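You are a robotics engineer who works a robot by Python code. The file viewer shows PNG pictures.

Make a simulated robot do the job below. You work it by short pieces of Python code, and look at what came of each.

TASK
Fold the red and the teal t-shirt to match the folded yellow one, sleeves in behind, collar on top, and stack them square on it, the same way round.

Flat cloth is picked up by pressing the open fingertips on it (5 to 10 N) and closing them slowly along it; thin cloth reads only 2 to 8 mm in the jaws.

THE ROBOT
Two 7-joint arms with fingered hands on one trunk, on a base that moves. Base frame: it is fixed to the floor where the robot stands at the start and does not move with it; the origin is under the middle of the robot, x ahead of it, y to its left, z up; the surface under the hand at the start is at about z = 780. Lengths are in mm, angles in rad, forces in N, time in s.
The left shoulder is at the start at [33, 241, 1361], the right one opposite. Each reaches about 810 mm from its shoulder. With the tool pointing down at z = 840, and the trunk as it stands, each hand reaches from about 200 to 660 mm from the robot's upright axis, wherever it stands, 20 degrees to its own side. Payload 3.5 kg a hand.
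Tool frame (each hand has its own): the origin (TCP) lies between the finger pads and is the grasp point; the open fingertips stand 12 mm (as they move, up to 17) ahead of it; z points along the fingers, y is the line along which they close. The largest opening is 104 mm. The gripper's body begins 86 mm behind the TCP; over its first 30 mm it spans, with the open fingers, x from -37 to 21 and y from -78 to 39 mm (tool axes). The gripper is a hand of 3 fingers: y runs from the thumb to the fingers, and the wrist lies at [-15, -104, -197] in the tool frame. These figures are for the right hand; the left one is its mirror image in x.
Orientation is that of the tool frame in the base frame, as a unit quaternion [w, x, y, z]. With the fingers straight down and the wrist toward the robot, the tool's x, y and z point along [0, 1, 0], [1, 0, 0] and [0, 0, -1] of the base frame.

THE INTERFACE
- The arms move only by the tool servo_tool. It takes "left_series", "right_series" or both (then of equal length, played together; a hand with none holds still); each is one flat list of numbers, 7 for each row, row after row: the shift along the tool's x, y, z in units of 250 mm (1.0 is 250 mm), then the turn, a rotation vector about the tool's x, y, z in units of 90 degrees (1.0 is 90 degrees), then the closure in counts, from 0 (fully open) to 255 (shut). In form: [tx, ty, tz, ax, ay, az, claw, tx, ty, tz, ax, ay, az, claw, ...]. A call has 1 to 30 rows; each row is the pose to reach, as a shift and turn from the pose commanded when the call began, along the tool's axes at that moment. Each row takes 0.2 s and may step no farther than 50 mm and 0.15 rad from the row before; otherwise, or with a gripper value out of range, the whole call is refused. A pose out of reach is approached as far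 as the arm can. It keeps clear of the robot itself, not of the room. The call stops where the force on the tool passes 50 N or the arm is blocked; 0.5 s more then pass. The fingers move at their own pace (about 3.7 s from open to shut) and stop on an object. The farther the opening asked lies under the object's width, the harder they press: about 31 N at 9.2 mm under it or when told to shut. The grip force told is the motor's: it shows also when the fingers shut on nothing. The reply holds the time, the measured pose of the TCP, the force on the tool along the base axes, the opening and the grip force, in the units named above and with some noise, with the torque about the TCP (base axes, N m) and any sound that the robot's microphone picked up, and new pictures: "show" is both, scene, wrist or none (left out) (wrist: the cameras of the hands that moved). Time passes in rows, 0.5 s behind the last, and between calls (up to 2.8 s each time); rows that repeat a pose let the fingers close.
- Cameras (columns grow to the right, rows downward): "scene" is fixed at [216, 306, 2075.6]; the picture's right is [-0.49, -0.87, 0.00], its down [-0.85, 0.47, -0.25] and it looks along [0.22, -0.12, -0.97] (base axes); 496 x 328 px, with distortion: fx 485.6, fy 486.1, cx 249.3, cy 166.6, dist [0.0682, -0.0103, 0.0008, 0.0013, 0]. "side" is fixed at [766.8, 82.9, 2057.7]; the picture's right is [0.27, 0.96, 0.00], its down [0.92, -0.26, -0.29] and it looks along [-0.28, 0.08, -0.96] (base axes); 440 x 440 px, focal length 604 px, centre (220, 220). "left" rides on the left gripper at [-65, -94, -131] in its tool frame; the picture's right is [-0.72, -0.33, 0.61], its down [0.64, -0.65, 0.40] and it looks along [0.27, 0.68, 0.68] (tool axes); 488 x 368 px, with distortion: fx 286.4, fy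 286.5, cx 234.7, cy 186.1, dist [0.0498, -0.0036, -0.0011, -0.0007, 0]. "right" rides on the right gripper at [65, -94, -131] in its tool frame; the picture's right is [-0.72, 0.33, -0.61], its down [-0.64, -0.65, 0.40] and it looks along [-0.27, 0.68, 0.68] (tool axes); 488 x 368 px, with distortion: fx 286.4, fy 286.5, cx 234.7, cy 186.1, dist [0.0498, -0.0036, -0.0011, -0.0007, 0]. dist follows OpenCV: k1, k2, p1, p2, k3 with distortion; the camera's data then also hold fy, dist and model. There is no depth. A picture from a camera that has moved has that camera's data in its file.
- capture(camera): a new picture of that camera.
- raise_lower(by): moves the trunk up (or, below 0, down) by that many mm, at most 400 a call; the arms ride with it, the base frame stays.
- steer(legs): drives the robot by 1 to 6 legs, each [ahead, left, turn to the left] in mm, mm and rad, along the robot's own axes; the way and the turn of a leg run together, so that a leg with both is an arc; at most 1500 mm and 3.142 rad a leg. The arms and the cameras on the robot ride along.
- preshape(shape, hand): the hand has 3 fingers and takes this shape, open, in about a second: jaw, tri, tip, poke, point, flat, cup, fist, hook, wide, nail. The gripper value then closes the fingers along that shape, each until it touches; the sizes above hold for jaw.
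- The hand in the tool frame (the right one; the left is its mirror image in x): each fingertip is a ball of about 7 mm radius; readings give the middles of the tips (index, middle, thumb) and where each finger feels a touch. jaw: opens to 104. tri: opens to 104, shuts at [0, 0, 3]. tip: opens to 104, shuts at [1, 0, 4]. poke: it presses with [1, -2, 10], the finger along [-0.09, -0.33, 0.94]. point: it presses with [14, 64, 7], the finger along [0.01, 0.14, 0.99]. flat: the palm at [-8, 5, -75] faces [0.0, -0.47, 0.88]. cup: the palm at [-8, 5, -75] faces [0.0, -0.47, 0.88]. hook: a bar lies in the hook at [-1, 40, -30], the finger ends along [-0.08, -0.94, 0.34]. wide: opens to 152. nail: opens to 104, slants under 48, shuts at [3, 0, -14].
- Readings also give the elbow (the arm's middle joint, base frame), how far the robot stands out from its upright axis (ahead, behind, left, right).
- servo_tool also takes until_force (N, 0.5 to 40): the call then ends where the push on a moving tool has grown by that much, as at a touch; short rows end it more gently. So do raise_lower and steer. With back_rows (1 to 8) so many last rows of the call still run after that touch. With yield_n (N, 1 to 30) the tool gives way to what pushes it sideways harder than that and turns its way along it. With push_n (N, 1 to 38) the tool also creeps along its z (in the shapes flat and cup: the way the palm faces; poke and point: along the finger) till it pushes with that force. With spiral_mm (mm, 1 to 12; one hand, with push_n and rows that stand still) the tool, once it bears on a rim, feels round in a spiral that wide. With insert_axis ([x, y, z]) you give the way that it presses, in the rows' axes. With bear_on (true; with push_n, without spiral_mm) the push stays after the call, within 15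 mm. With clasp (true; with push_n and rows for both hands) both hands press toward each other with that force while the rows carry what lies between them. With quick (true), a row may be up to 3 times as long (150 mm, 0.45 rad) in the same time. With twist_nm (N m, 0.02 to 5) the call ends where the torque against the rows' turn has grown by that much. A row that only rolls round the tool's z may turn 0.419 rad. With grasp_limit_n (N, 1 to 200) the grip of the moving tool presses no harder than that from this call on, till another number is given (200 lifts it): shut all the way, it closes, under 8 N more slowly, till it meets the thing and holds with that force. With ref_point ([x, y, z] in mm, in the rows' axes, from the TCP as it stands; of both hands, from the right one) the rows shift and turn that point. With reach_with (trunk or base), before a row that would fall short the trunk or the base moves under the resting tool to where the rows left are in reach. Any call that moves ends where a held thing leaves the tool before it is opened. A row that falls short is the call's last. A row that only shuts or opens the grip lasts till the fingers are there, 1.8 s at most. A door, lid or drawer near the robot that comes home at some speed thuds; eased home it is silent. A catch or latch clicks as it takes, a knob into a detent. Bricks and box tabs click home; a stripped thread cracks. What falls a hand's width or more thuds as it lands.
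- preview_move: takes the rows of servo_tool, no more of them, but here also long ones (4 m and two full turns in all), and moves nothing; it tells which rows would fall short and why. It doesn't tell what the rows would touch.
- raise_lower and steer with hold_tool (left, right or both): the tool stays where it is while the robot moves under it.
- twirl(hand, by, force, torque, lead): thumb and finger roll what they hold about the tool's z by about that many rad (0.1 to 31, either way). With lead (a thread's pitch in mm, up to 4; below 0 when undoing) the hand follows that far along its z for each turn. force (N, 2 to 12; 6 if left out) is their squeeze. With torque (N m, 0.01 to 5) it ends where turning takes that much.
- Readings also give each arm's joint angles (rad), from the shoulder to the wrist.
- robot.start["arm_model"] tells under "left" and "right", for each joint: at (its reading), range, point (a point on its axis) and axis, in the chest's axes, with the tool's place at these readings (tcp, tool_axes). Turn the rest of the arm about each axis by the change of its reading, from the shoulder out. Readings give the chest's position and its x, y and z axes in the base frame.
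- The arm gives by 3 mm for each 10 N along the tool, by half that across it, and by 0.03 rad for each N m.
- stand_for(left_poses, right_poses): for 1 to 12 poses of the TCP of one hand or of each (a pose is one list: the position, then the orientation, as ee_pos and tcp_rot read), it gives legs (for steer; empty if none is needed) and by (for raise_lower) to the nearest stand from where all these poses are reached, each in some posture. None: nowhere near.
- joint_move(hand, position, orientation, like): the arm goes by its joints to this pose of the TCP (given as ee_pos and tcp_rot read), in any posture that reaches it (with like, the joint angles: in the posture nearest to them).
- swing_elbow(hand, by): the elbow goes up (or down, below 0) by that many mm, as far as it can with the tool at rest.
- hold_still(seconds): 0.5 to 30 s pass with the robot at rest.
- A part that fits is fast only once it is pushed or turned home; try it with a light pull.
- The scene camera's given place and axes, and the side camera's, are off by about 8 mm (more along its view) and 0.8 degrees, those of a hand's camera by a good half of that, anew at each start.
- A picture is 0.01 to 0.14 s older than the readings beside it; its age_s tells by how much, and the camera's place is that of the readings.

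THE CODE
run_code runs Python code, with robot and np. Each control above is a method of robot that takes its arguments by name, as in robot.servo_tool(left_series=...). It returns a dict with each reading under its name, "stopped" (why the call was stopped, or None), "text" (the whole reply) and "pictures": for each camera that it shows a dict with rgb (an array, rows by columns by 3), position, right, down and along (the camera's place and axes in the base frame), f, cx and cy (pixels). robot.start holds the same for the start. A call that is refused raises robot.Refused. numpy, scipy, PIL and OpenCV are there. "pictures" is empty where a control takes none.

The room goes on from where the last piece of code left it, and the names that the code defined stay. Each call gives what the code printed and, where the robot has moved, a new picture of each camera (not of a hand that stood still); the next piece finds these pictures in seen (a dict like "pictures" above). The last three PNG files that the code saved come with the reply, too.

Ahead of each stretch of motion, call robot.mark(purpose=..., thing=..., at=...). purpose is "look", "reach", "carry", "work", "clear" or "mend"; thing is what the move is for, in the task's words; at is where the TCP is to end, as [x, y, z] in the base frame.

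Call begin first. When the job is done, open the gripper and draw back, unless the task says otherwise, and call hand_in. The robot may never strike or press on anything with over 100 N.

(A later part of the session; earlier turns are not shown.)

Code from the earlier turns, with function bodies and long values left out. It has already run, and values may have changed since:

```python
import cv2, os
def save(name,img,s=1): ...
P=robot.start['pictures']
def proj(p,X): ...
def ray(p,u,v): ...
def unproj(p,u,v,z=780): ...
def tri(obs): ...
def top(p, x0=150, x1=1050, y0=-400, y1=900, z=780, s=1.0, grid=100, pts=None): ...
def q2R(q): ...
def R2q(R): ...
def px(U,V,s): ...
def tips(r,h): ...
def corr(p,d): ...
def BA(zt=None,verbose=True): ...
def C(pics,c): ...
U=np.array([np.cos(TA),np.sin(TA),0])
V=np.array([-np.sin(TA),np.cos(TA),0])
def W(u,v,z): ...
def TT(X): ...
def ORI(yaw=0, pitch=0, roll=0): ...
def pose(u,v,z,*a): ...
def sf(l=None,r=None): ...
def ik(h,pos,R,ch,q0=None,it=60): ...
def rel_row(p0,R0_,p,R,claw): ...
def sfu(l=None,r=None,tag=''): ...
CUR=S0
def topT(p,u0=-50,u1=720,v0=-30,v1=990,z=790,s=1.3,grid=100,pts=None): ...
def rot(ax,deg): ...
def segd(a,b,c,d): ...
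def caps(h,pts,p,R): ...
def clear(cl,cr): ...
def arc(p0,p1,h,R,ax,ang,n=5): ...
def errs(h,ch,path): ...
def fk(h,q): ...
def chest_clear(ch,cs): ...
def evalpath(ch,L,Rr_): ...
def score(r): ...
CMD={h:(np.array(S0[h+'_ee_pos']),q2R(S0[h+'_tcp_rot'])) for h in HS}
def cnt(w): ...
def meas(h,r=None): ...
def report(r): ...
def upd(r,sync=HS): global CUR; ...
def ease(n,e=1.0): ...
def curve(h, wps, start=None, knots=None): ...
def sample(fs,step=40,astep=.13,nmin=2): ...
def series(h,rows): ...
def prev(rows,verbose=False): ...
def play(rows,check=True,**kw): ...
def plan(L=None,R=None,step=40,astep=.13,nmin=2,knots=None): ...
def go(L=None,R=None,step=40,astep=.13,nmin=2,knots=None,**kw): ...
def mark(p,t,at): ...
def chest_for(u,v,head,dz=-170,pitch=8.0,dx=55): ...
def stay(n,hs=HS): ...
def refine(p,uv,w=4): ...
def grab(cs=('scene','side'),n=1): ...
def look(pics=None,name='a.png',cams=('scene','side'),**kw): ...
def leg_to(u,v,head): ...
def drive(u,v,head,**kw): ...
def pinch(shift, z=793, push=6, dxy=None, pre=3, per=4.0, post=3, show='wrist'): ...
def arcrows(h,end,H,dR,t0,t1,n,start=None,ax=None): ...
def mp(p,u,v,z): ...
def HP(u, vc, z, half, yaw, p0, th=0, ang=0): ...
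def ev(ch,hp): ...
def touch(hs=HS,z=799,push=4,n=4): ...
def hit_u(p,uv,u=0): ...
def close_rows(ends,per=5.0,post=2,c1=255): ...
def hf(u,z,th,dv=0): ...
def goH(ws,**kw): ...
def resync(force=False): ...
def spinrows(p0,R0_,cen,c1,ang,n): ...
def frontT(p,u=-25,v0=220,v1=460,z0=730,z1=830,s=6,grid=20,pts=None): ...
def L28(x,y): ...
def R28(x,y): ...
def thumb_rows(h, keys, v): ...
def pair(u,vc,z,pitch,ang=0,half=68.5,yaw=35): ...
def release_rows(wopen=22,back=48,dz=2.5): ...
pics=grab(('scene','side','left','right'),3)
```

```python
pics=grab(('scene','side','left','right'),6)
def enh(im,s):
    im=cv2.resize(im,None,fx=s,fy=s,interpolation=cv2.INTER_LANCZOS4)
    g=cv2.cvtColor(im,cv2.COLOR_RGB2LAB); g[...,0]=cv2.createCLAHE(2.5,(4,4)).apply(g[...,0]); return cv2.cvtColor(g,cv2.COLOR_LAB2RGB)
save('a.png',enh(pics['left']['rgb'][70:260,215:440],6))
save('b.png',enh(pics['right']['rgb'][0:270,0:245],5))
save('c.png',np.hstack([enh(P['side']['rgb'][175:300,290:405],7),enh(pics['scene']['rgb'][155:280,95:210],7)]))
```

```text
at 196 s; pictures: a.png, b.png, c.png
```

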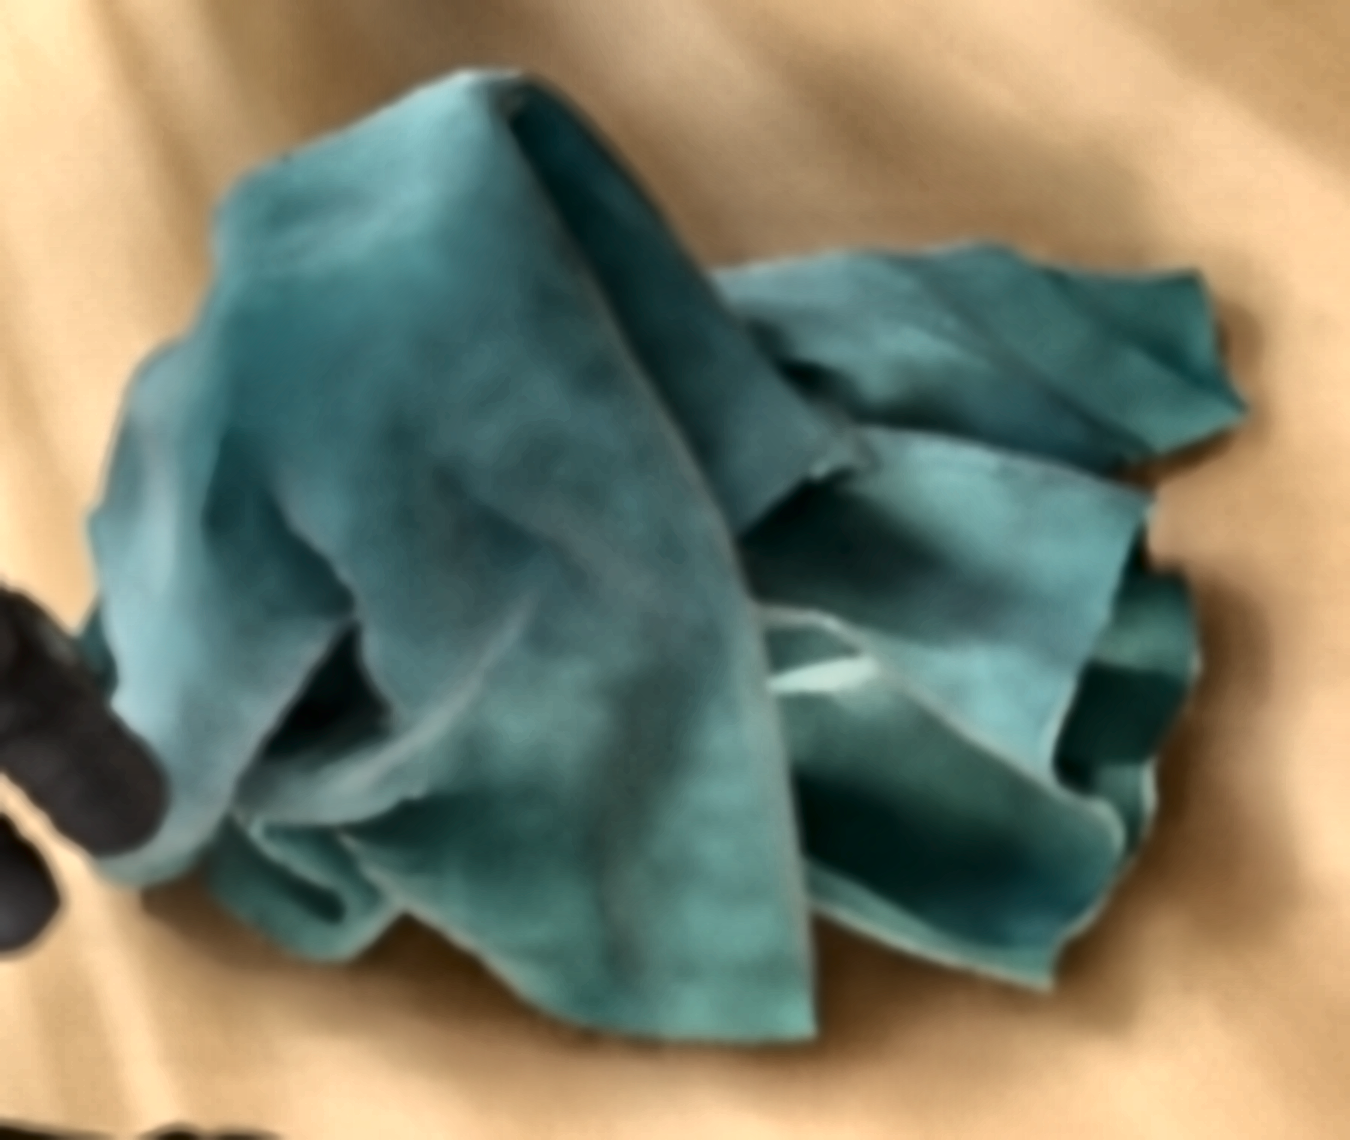

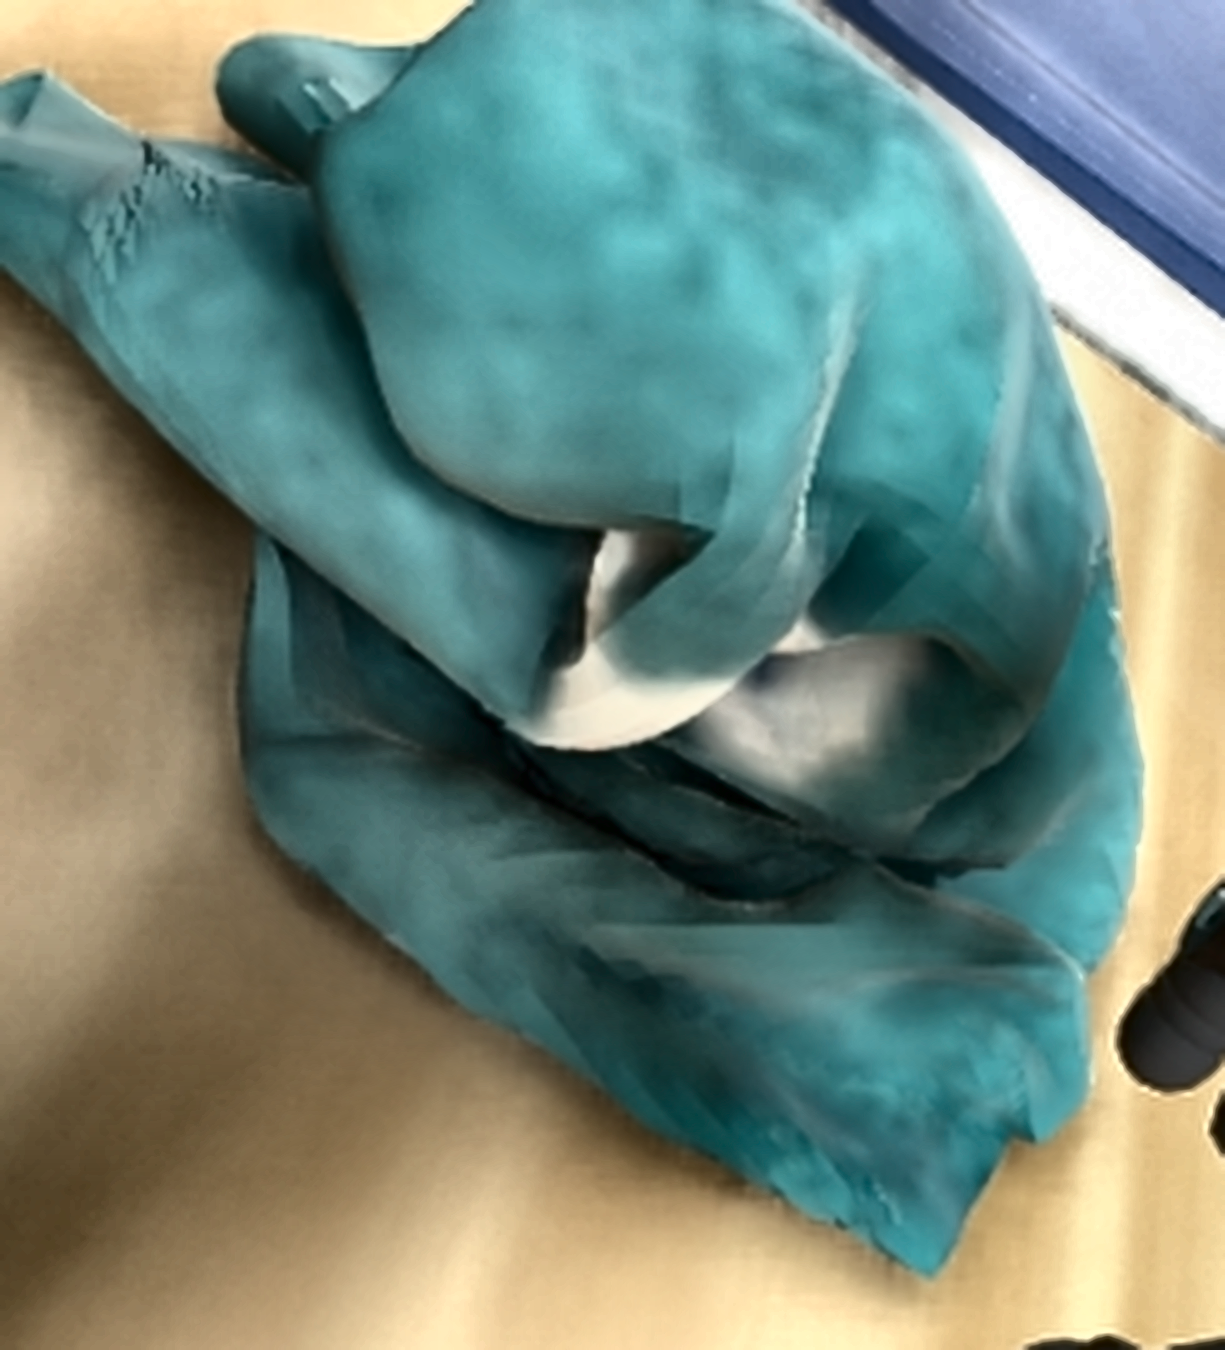

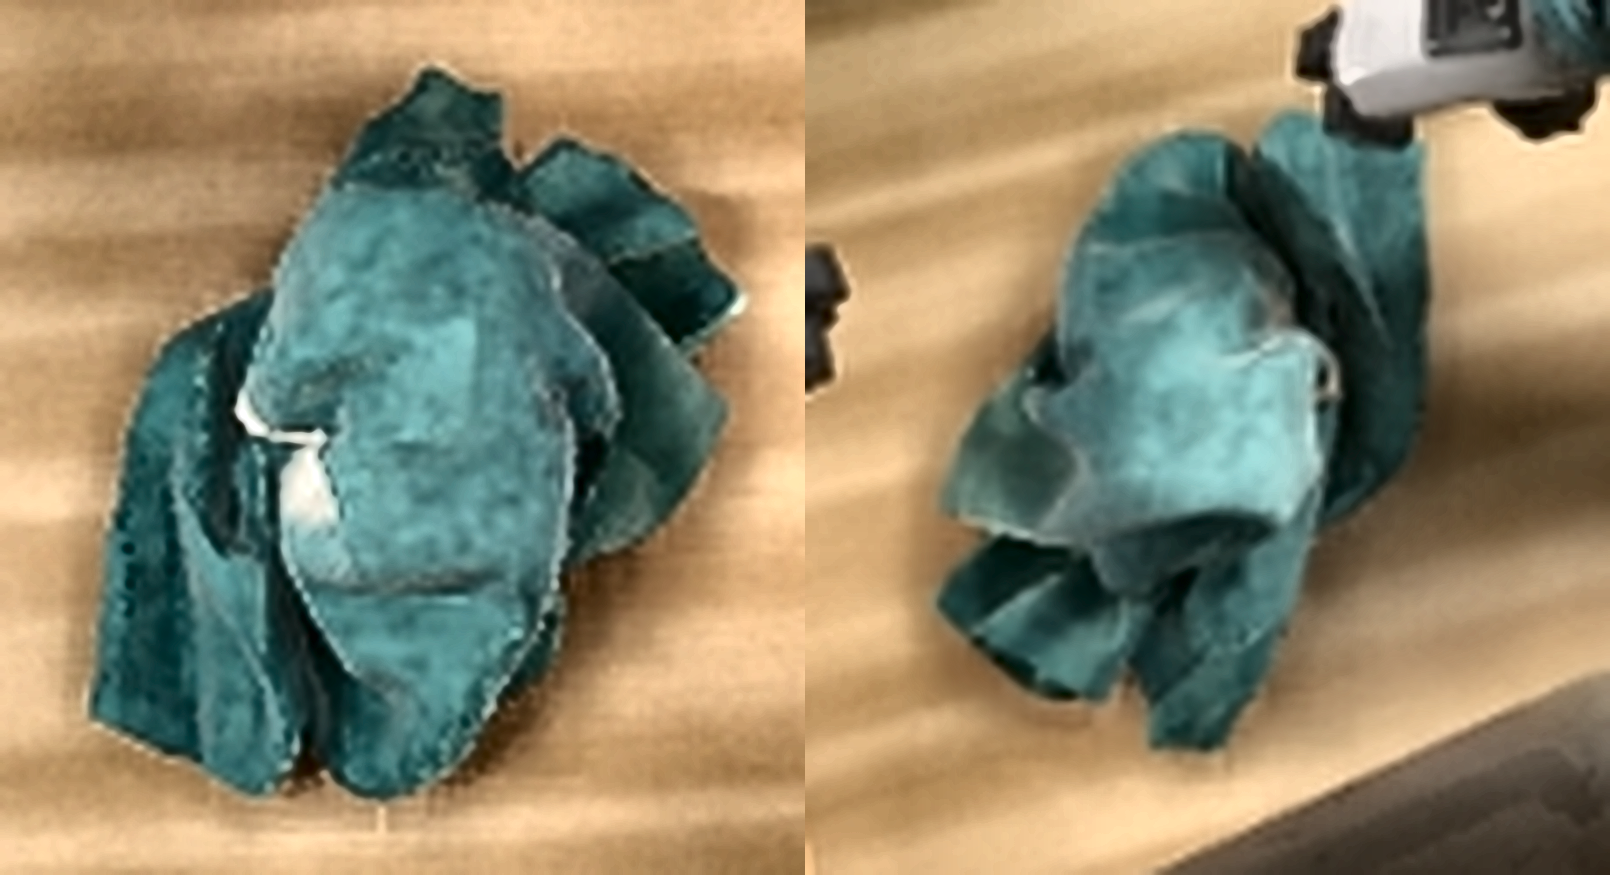

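```python
P=grab(('scene','side','left','right'),6)
from PIL import Image
def up(a,s): return np.array(Image.fromarray(a).resize((int(a.shape[1]*s),int(a.shape[0]*s)),Image.BICUBIC))
look(P,u0=-50,u1=700,v0=-20,v1=980,z=783,s=1.0)
save('b.png',up(P['left']['rgb'],2)); save('c.png',up(P['right']['rgb'],2))
```

```text
at 196 s; pictures: a.png, b.png, c.png
```

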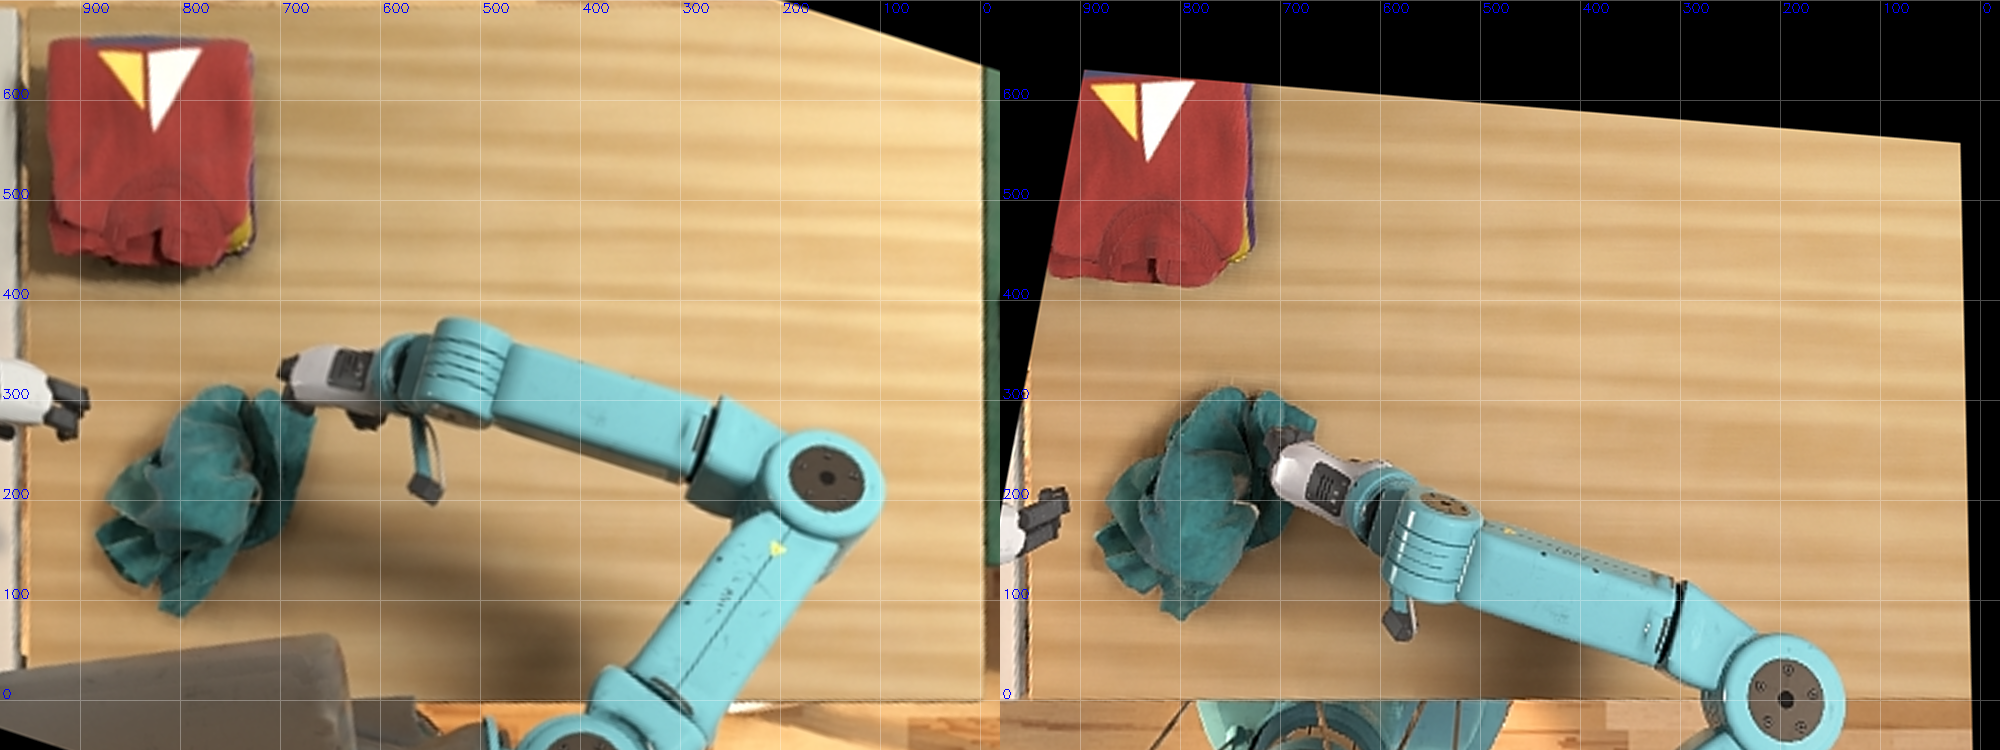

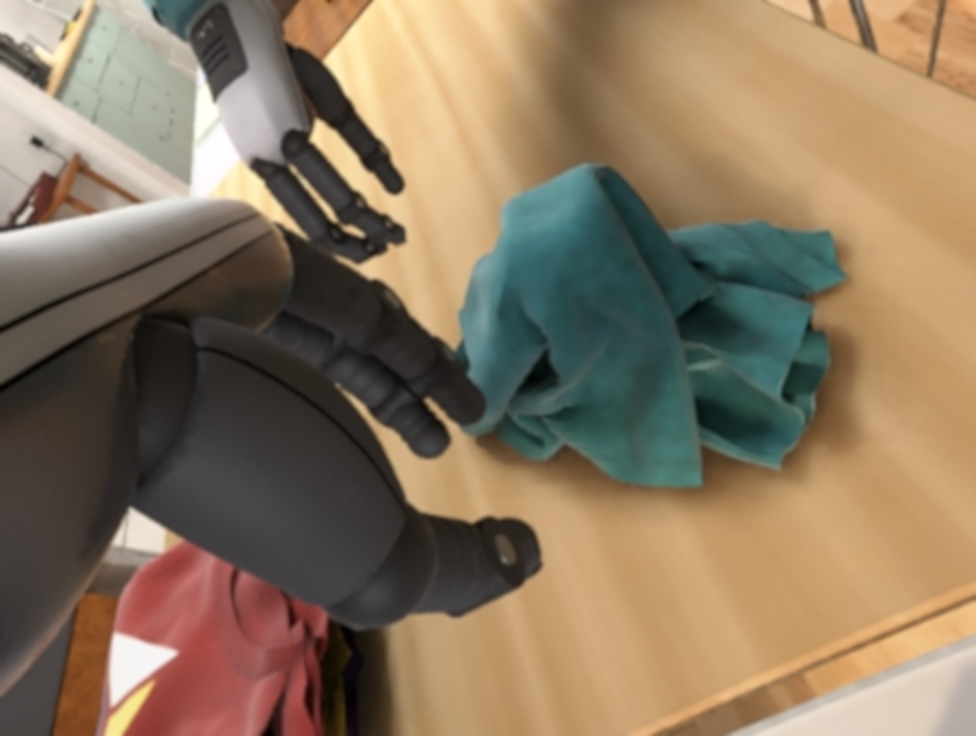

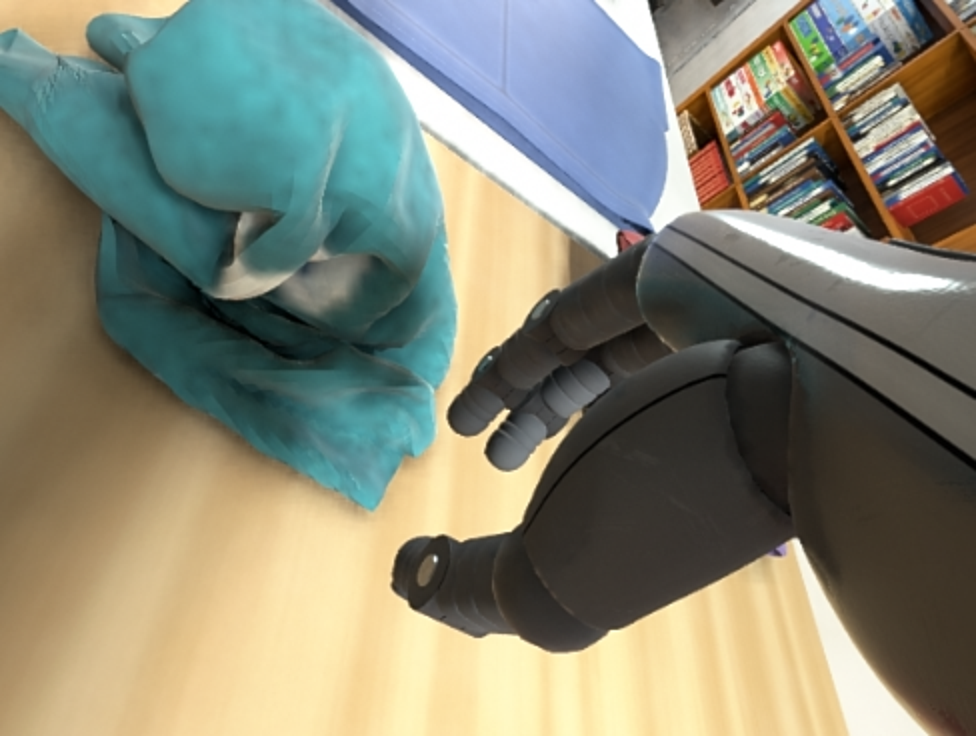

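```python
P=grab(('scene','side','left','right'),16)
save('a.png',enh(P['left']['rgb'][70:260,215:440],6))
save('b.png',enh(P['right']['rgb'][0:270,0:250],5))
im=[topT(C(P,c),u0=50,u1=340,v0=630,v1=910,z=800,s=3.2,grid=50) for c in('scene','side')]
save('c.png',enh(np.hstack(im),1))
```

```text
at 196 s; pictures: a.png, b.png, c.png
```

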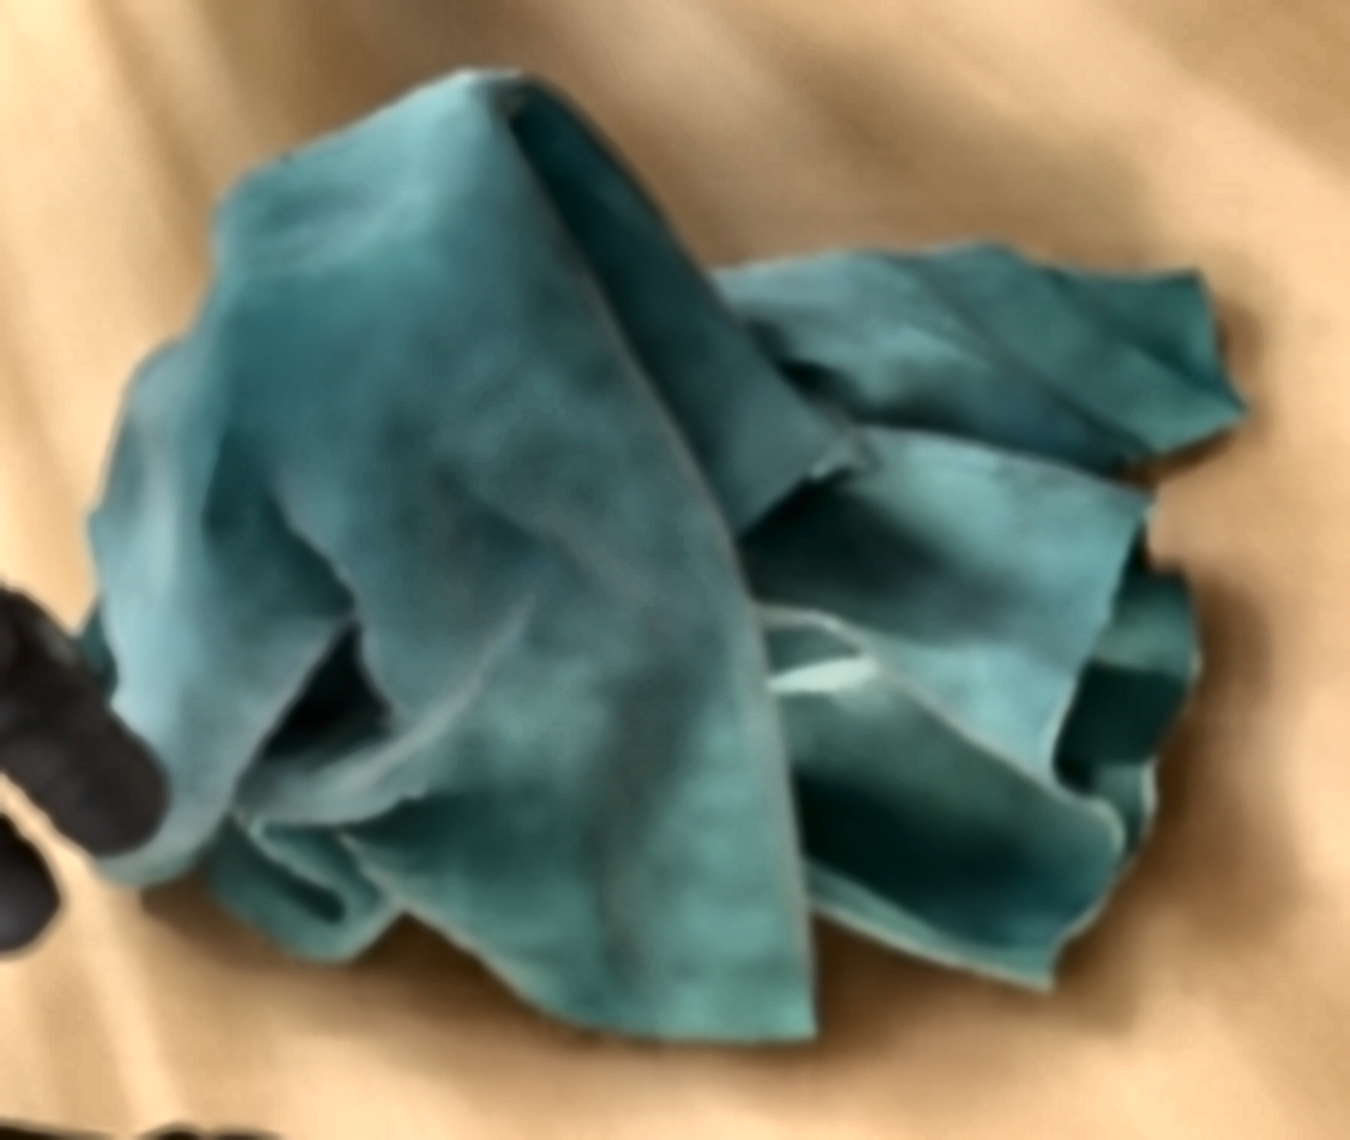

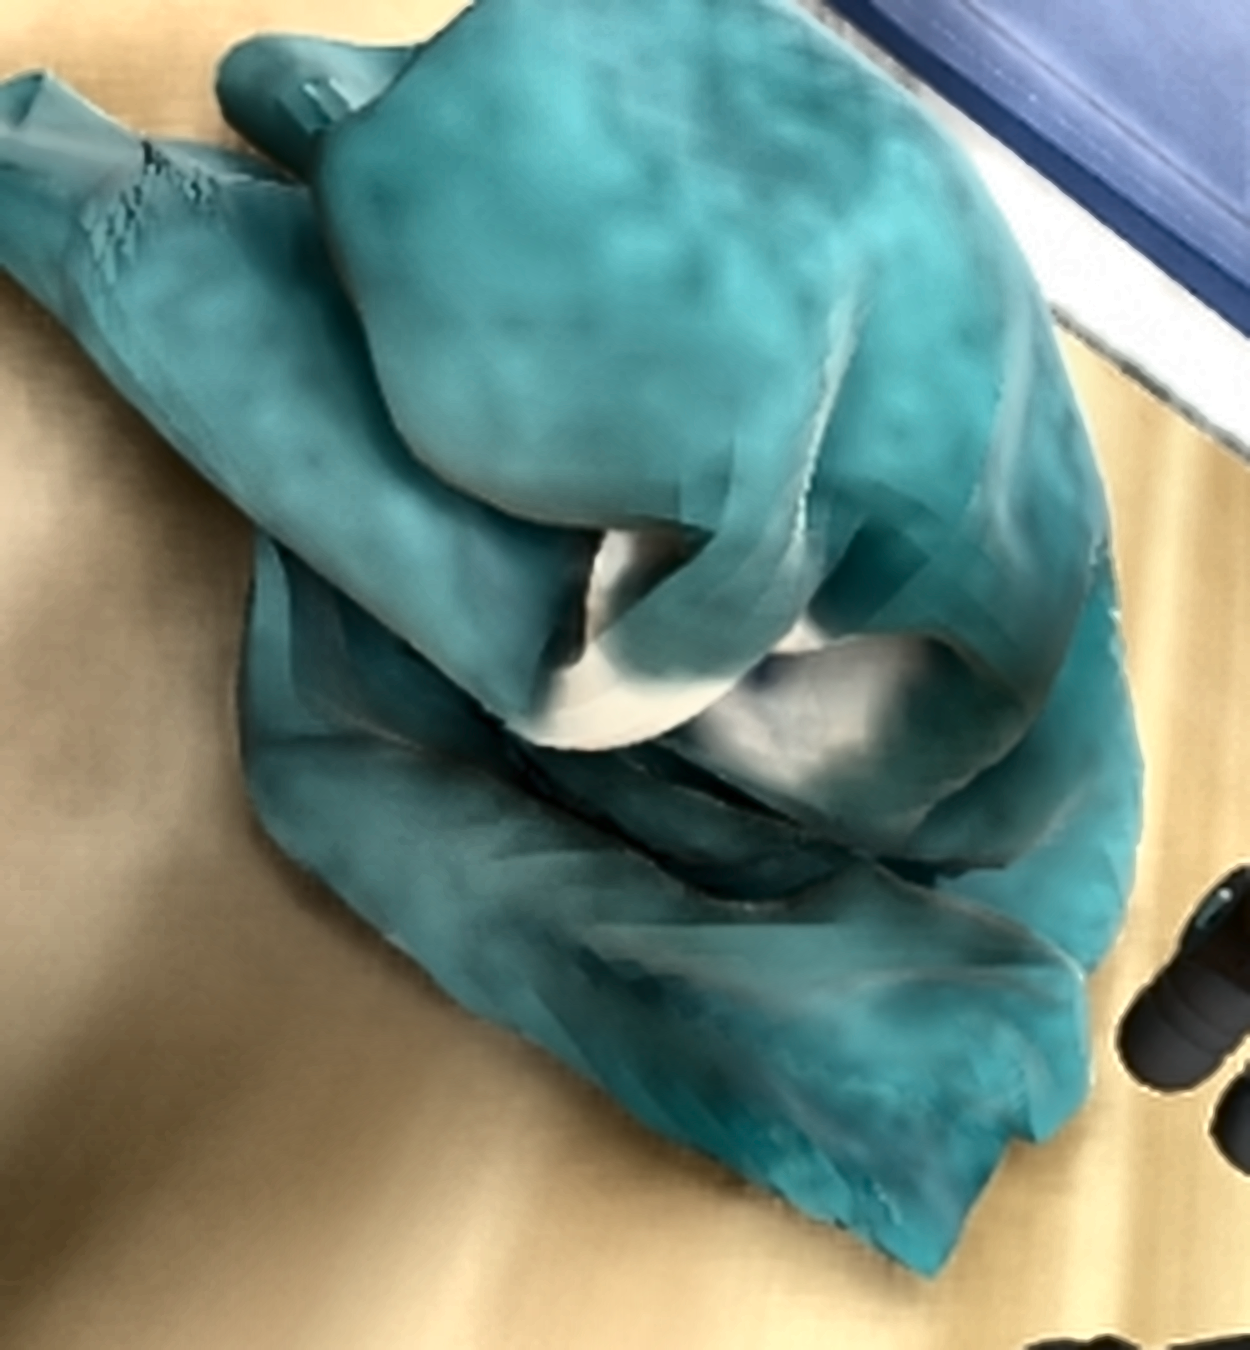

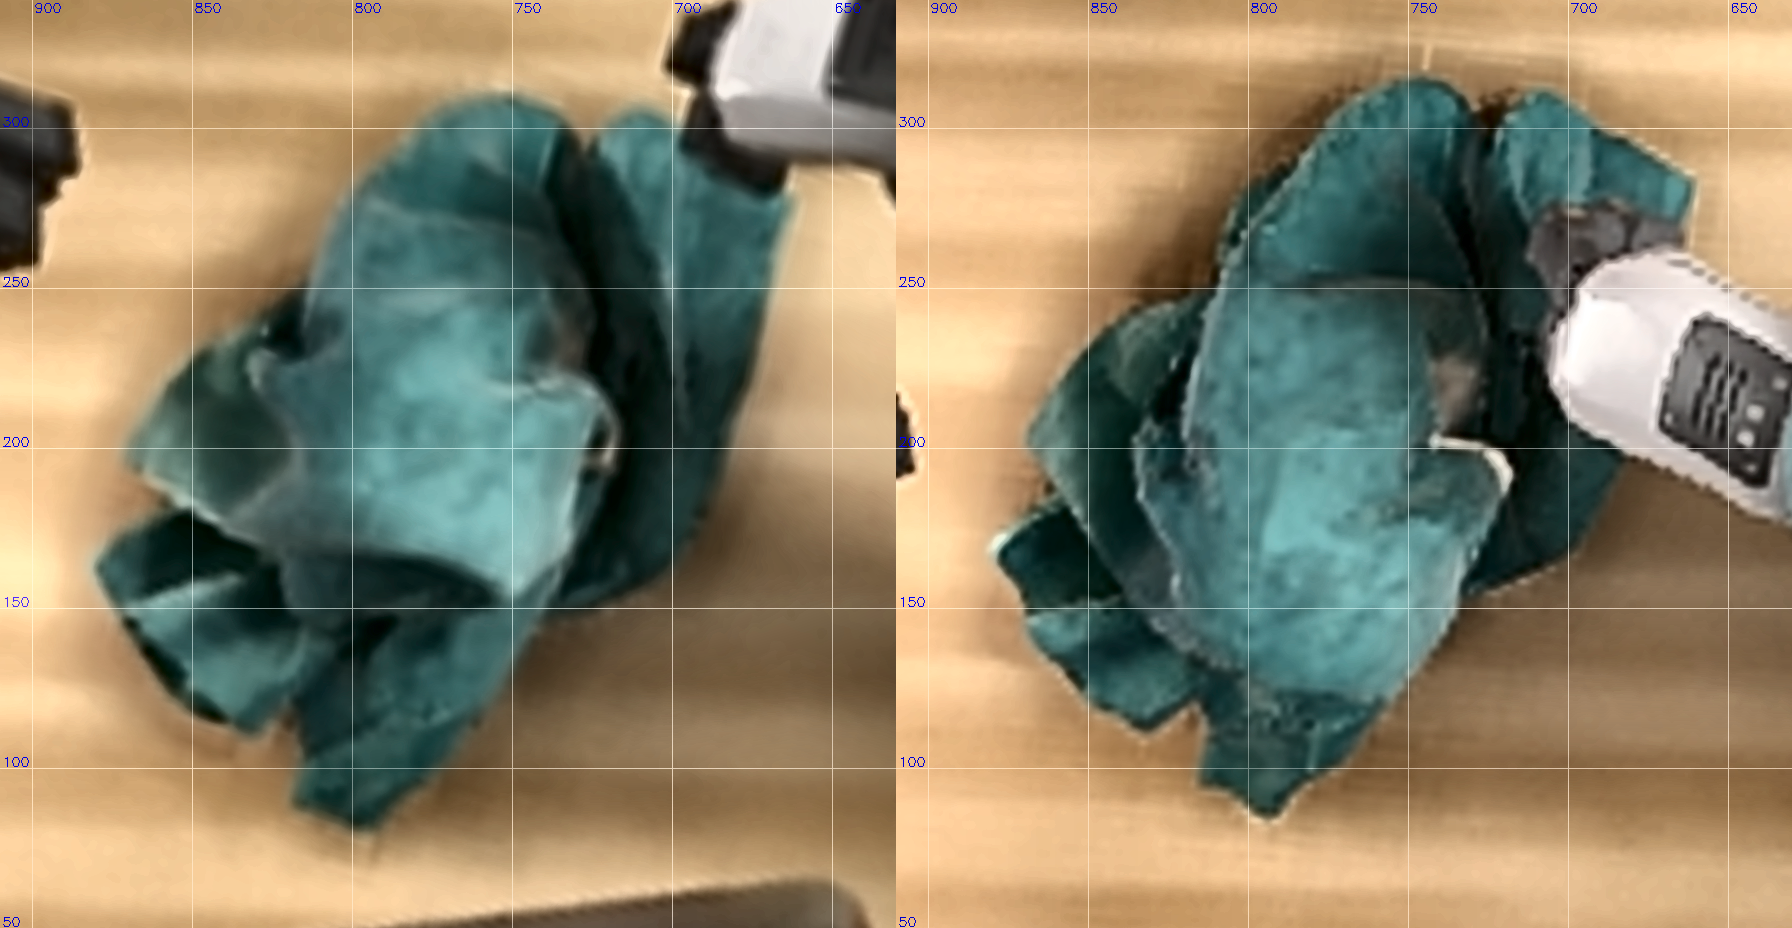

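```python
def enh2(im,s,cl=4):
    im=cv2.resize(im,None,fx=s,fy=s,interpolation=cv2.INTER_LANCZOS4)
    g=im[...,1].astype(float)+im[...,2]; g=np.log(g+20); g=g-0.8*cv2.GaussianBlur(g,(0,0),s*4)
    lo,hi=np.percentile(g,[2,98]); return np.clip((g-lo)/(hi-lo)*255,0,255).astype(np.uint8)
a=enh(P['right']['rgb'][0:90,0:100],9); b=np.dstack([enh2(P['right']['rgb'][0:90,0:100],9)]*3)
save('a.png',np.hstack([a,b]))
a=enh(P['right']['rgb'][150:265,90:235],6); b=np.dstack([enh2(P['right']['rgb'][150:265,90:235],6)]*3)
save('b.png',np.hstack([a,b]))
save('c.png',np.dstack([enh2(P['left']['rgb'][70:260,215:440],6)]*3))
Lc,Rc,Sc,Sd=[C(P,c) for c in('left','right','scene','side')]
def lp(x,y): a=px(x,y,6); return (Lc,215+a[0],70+a[1])
def mm(p,x,y,x0=0): return mp(p,340-y/3.2,910-(x-x0)/3.2,800)
for nm,l,s1,s2 in [('B',(815,1035),(122,462),(1027,440)),('C1',(1050,990),(97,562),(992,545)),('C2',(1155,495),(255,735),(1148,730)),('D1',(1248,408),(293,803),(1198,778)),('D2',(1198,272),(372,828),(1268,820)),('top',(510,85),(512,595),(1405,705))]:
    X,e=tri([lp(*l),mm(Sc,*s1),mm(Sd,*s2,896)]); print(nm,TT(X).round(),e)
a=px(932,1277,5); X,e=tri([(Rc,*a),mm(Sc,793,200),mm(Sd,1693,178,896)]); print('A',TT(X).round(),e)
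```

```text
B [199. 874. 788.] [array([ 1. , -0.1]), array([ 0.3, -0.5]), array([ 0.3, -0.1])]
C1 [167. 884. 786.] [array([ 0.3, -0.9]), array([-0.4,  0.2]), array([-0.2,  0.4])]
C2 [111. 831. 798.] [array([0.1, 0.1]), array([-0.2, -0.1]), array([-0.3, -0. ])]
D1 [ 91. 820. 785.] [array([-0.2,  0.6]), array([ 0.3, -0.2]), array([ 0.2, -0.3])]
D2 [ 81. 796. 790.] [array([-0.4, -0.5]), array([-0.2,  0.4]), array([-0. ,  0.5])]
top [143. 738. 868.] [array([ 2.1, -2.2]), array([ 1. , -0.6]), array([1.4, 0.9])]
A [282. 663. 786.] [array([-0.4, -0.6]), array([ 0. , -0.2]), array([-0.1,  0. ])]
at 196 s; pictures: a.png, b.png, c.png
```

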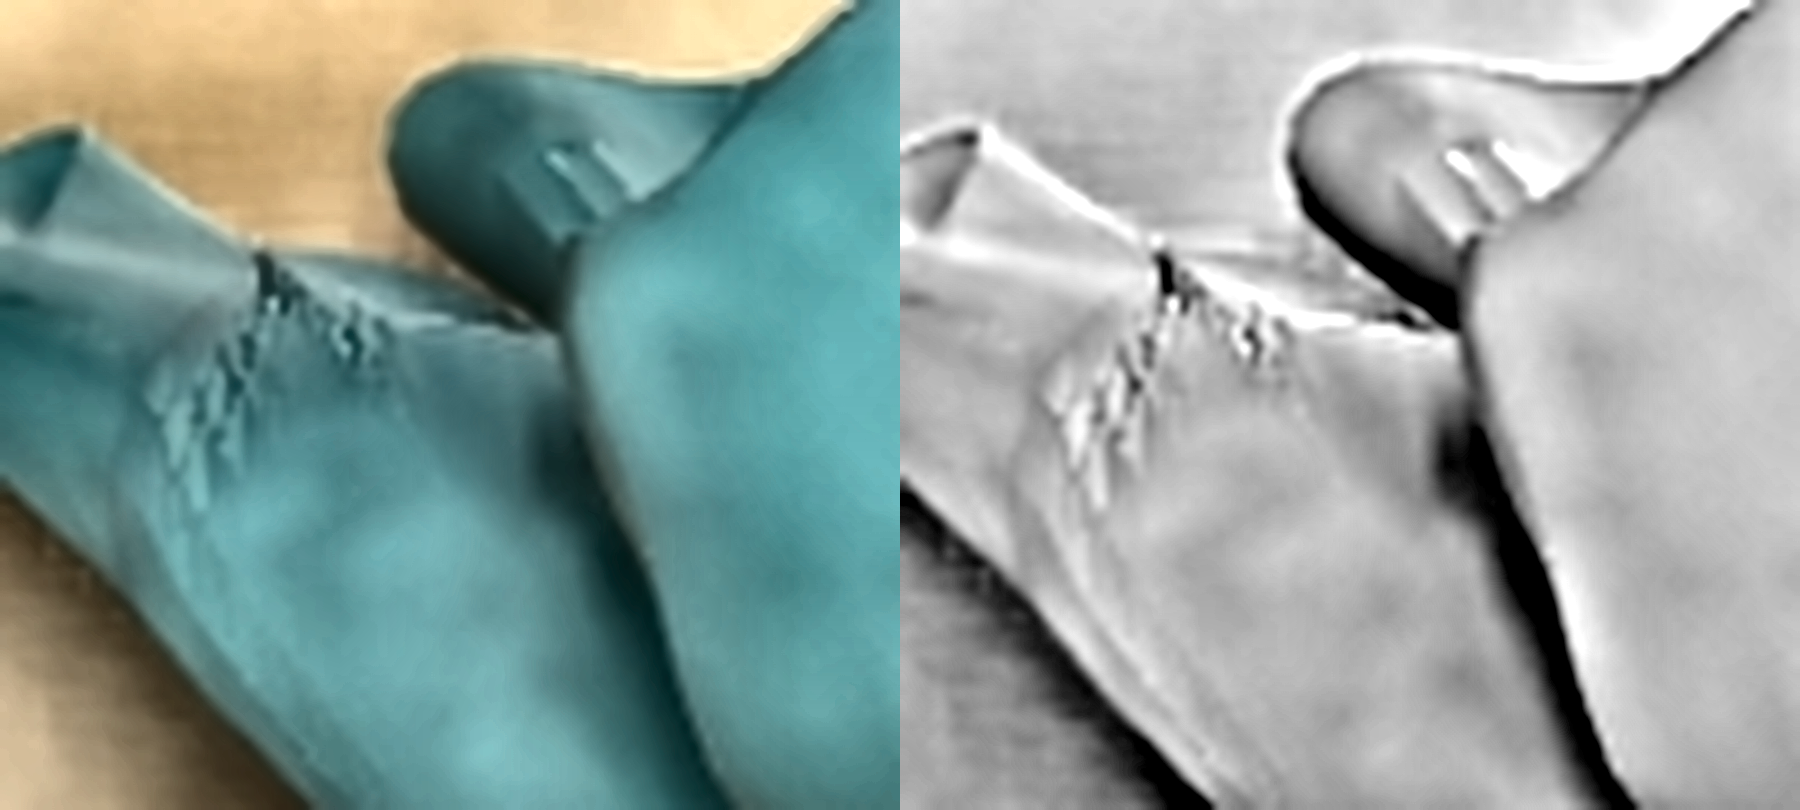

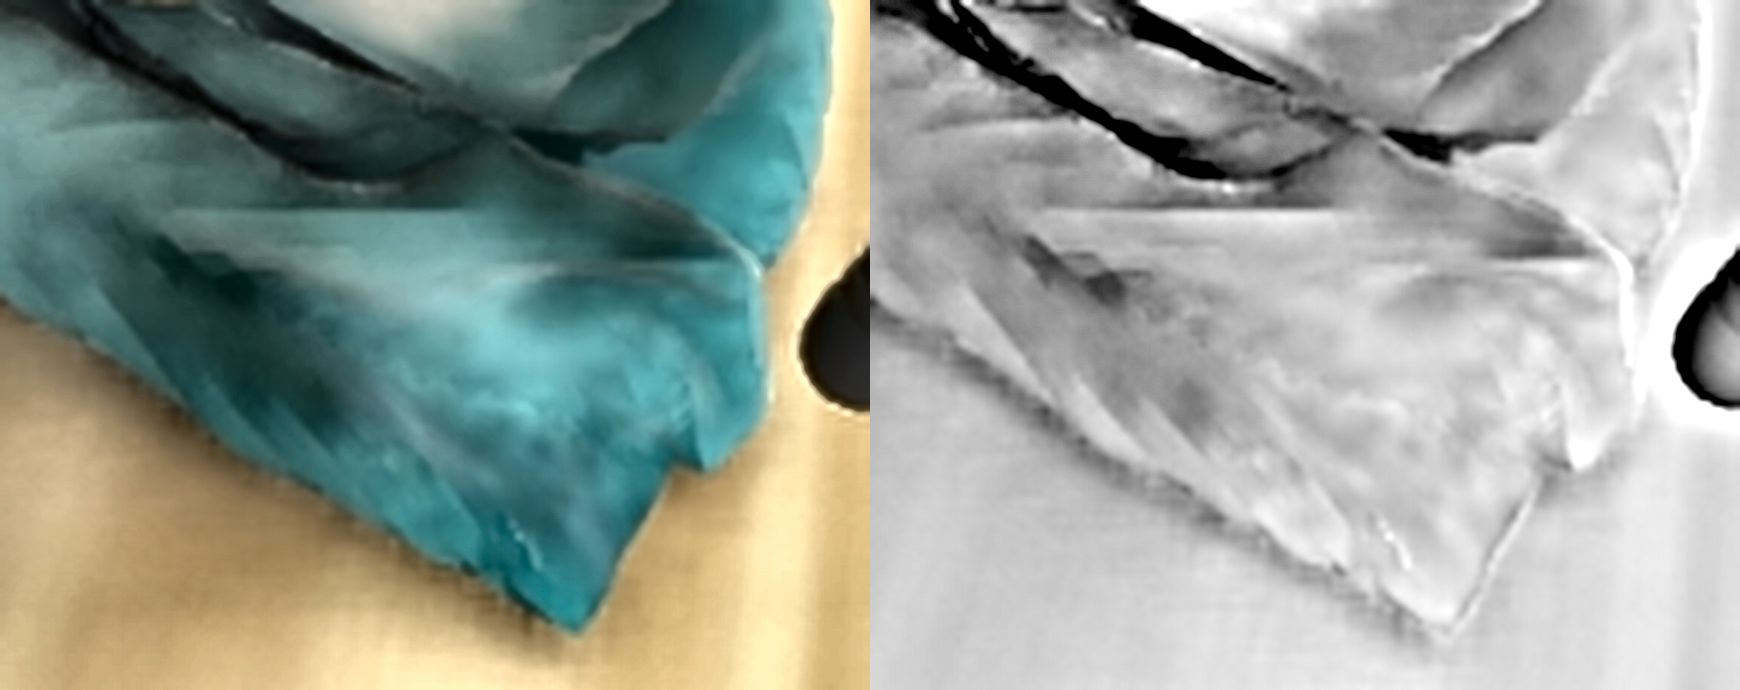

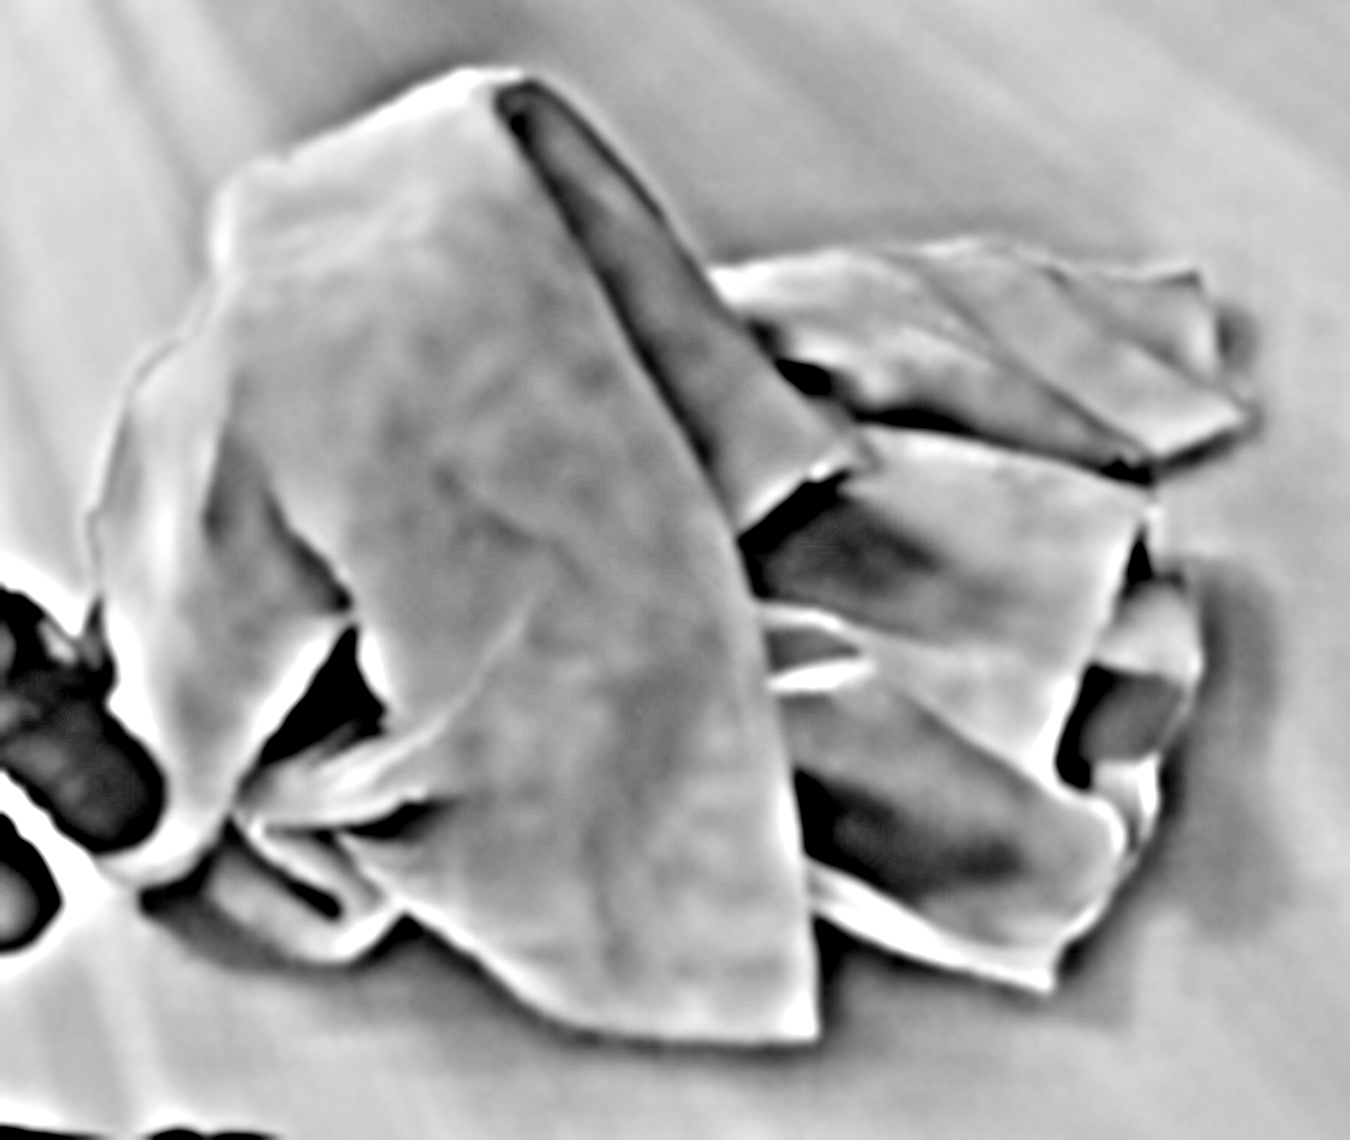

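```python
gR=W(270,684,812); gL=W(204,858,822)
mark('reach','teal t-shirt, hem corners',W(204,858,793))
r=go(L=[(W(208,872,860),ORI(-76,2),cnt(30)),(gL,ORI(-74,2),cnt(30))],R=[(W(267,672,845),ORI(75,2),cnt(32)),(gR,ORI(76,2),cnt(32))],step=30,show='wrist')
P=grab(('left','right'),4)
def ann(P,h,z=786,s=3):
    p=C(P,h); im=enh(p['rgb'],s)
    for t in tips(CUR,h):
        a=proj(p,t); b=proj(p,np.r_[t[:2],z])
        f=lambda q:(int((q[0]+.5)*s),int((q[1]+.5)*s))
        cv2.line(im,f(a),f(b),(255,255,0),1); cv2.circle(im,f(b),5,(255,0,0),2)
    return im
save('a.png',ann(P,'left')); save('b.png',ann(P,'right'))
```

```text
t 197.9 stopped None | stand [-169.  699.] head 3.0 chest z 1190.7 bow 8.0
  left [204.6 858.  820.6] F [-0.5, 0.4, -0.3] w 29.9 g 0.1
  right [270.5 684.1 811.3] F [0.1, -0.6, -0.4] w 31.7 g 0.1
   > left joints allow a turn about the tool's z of: [0.0, 0.0]
   > right joints allow a turn about the tool's z of: [1.92, -2.793]
at 198 s; pictures: scene, right, left, side, a.png, b.png
```

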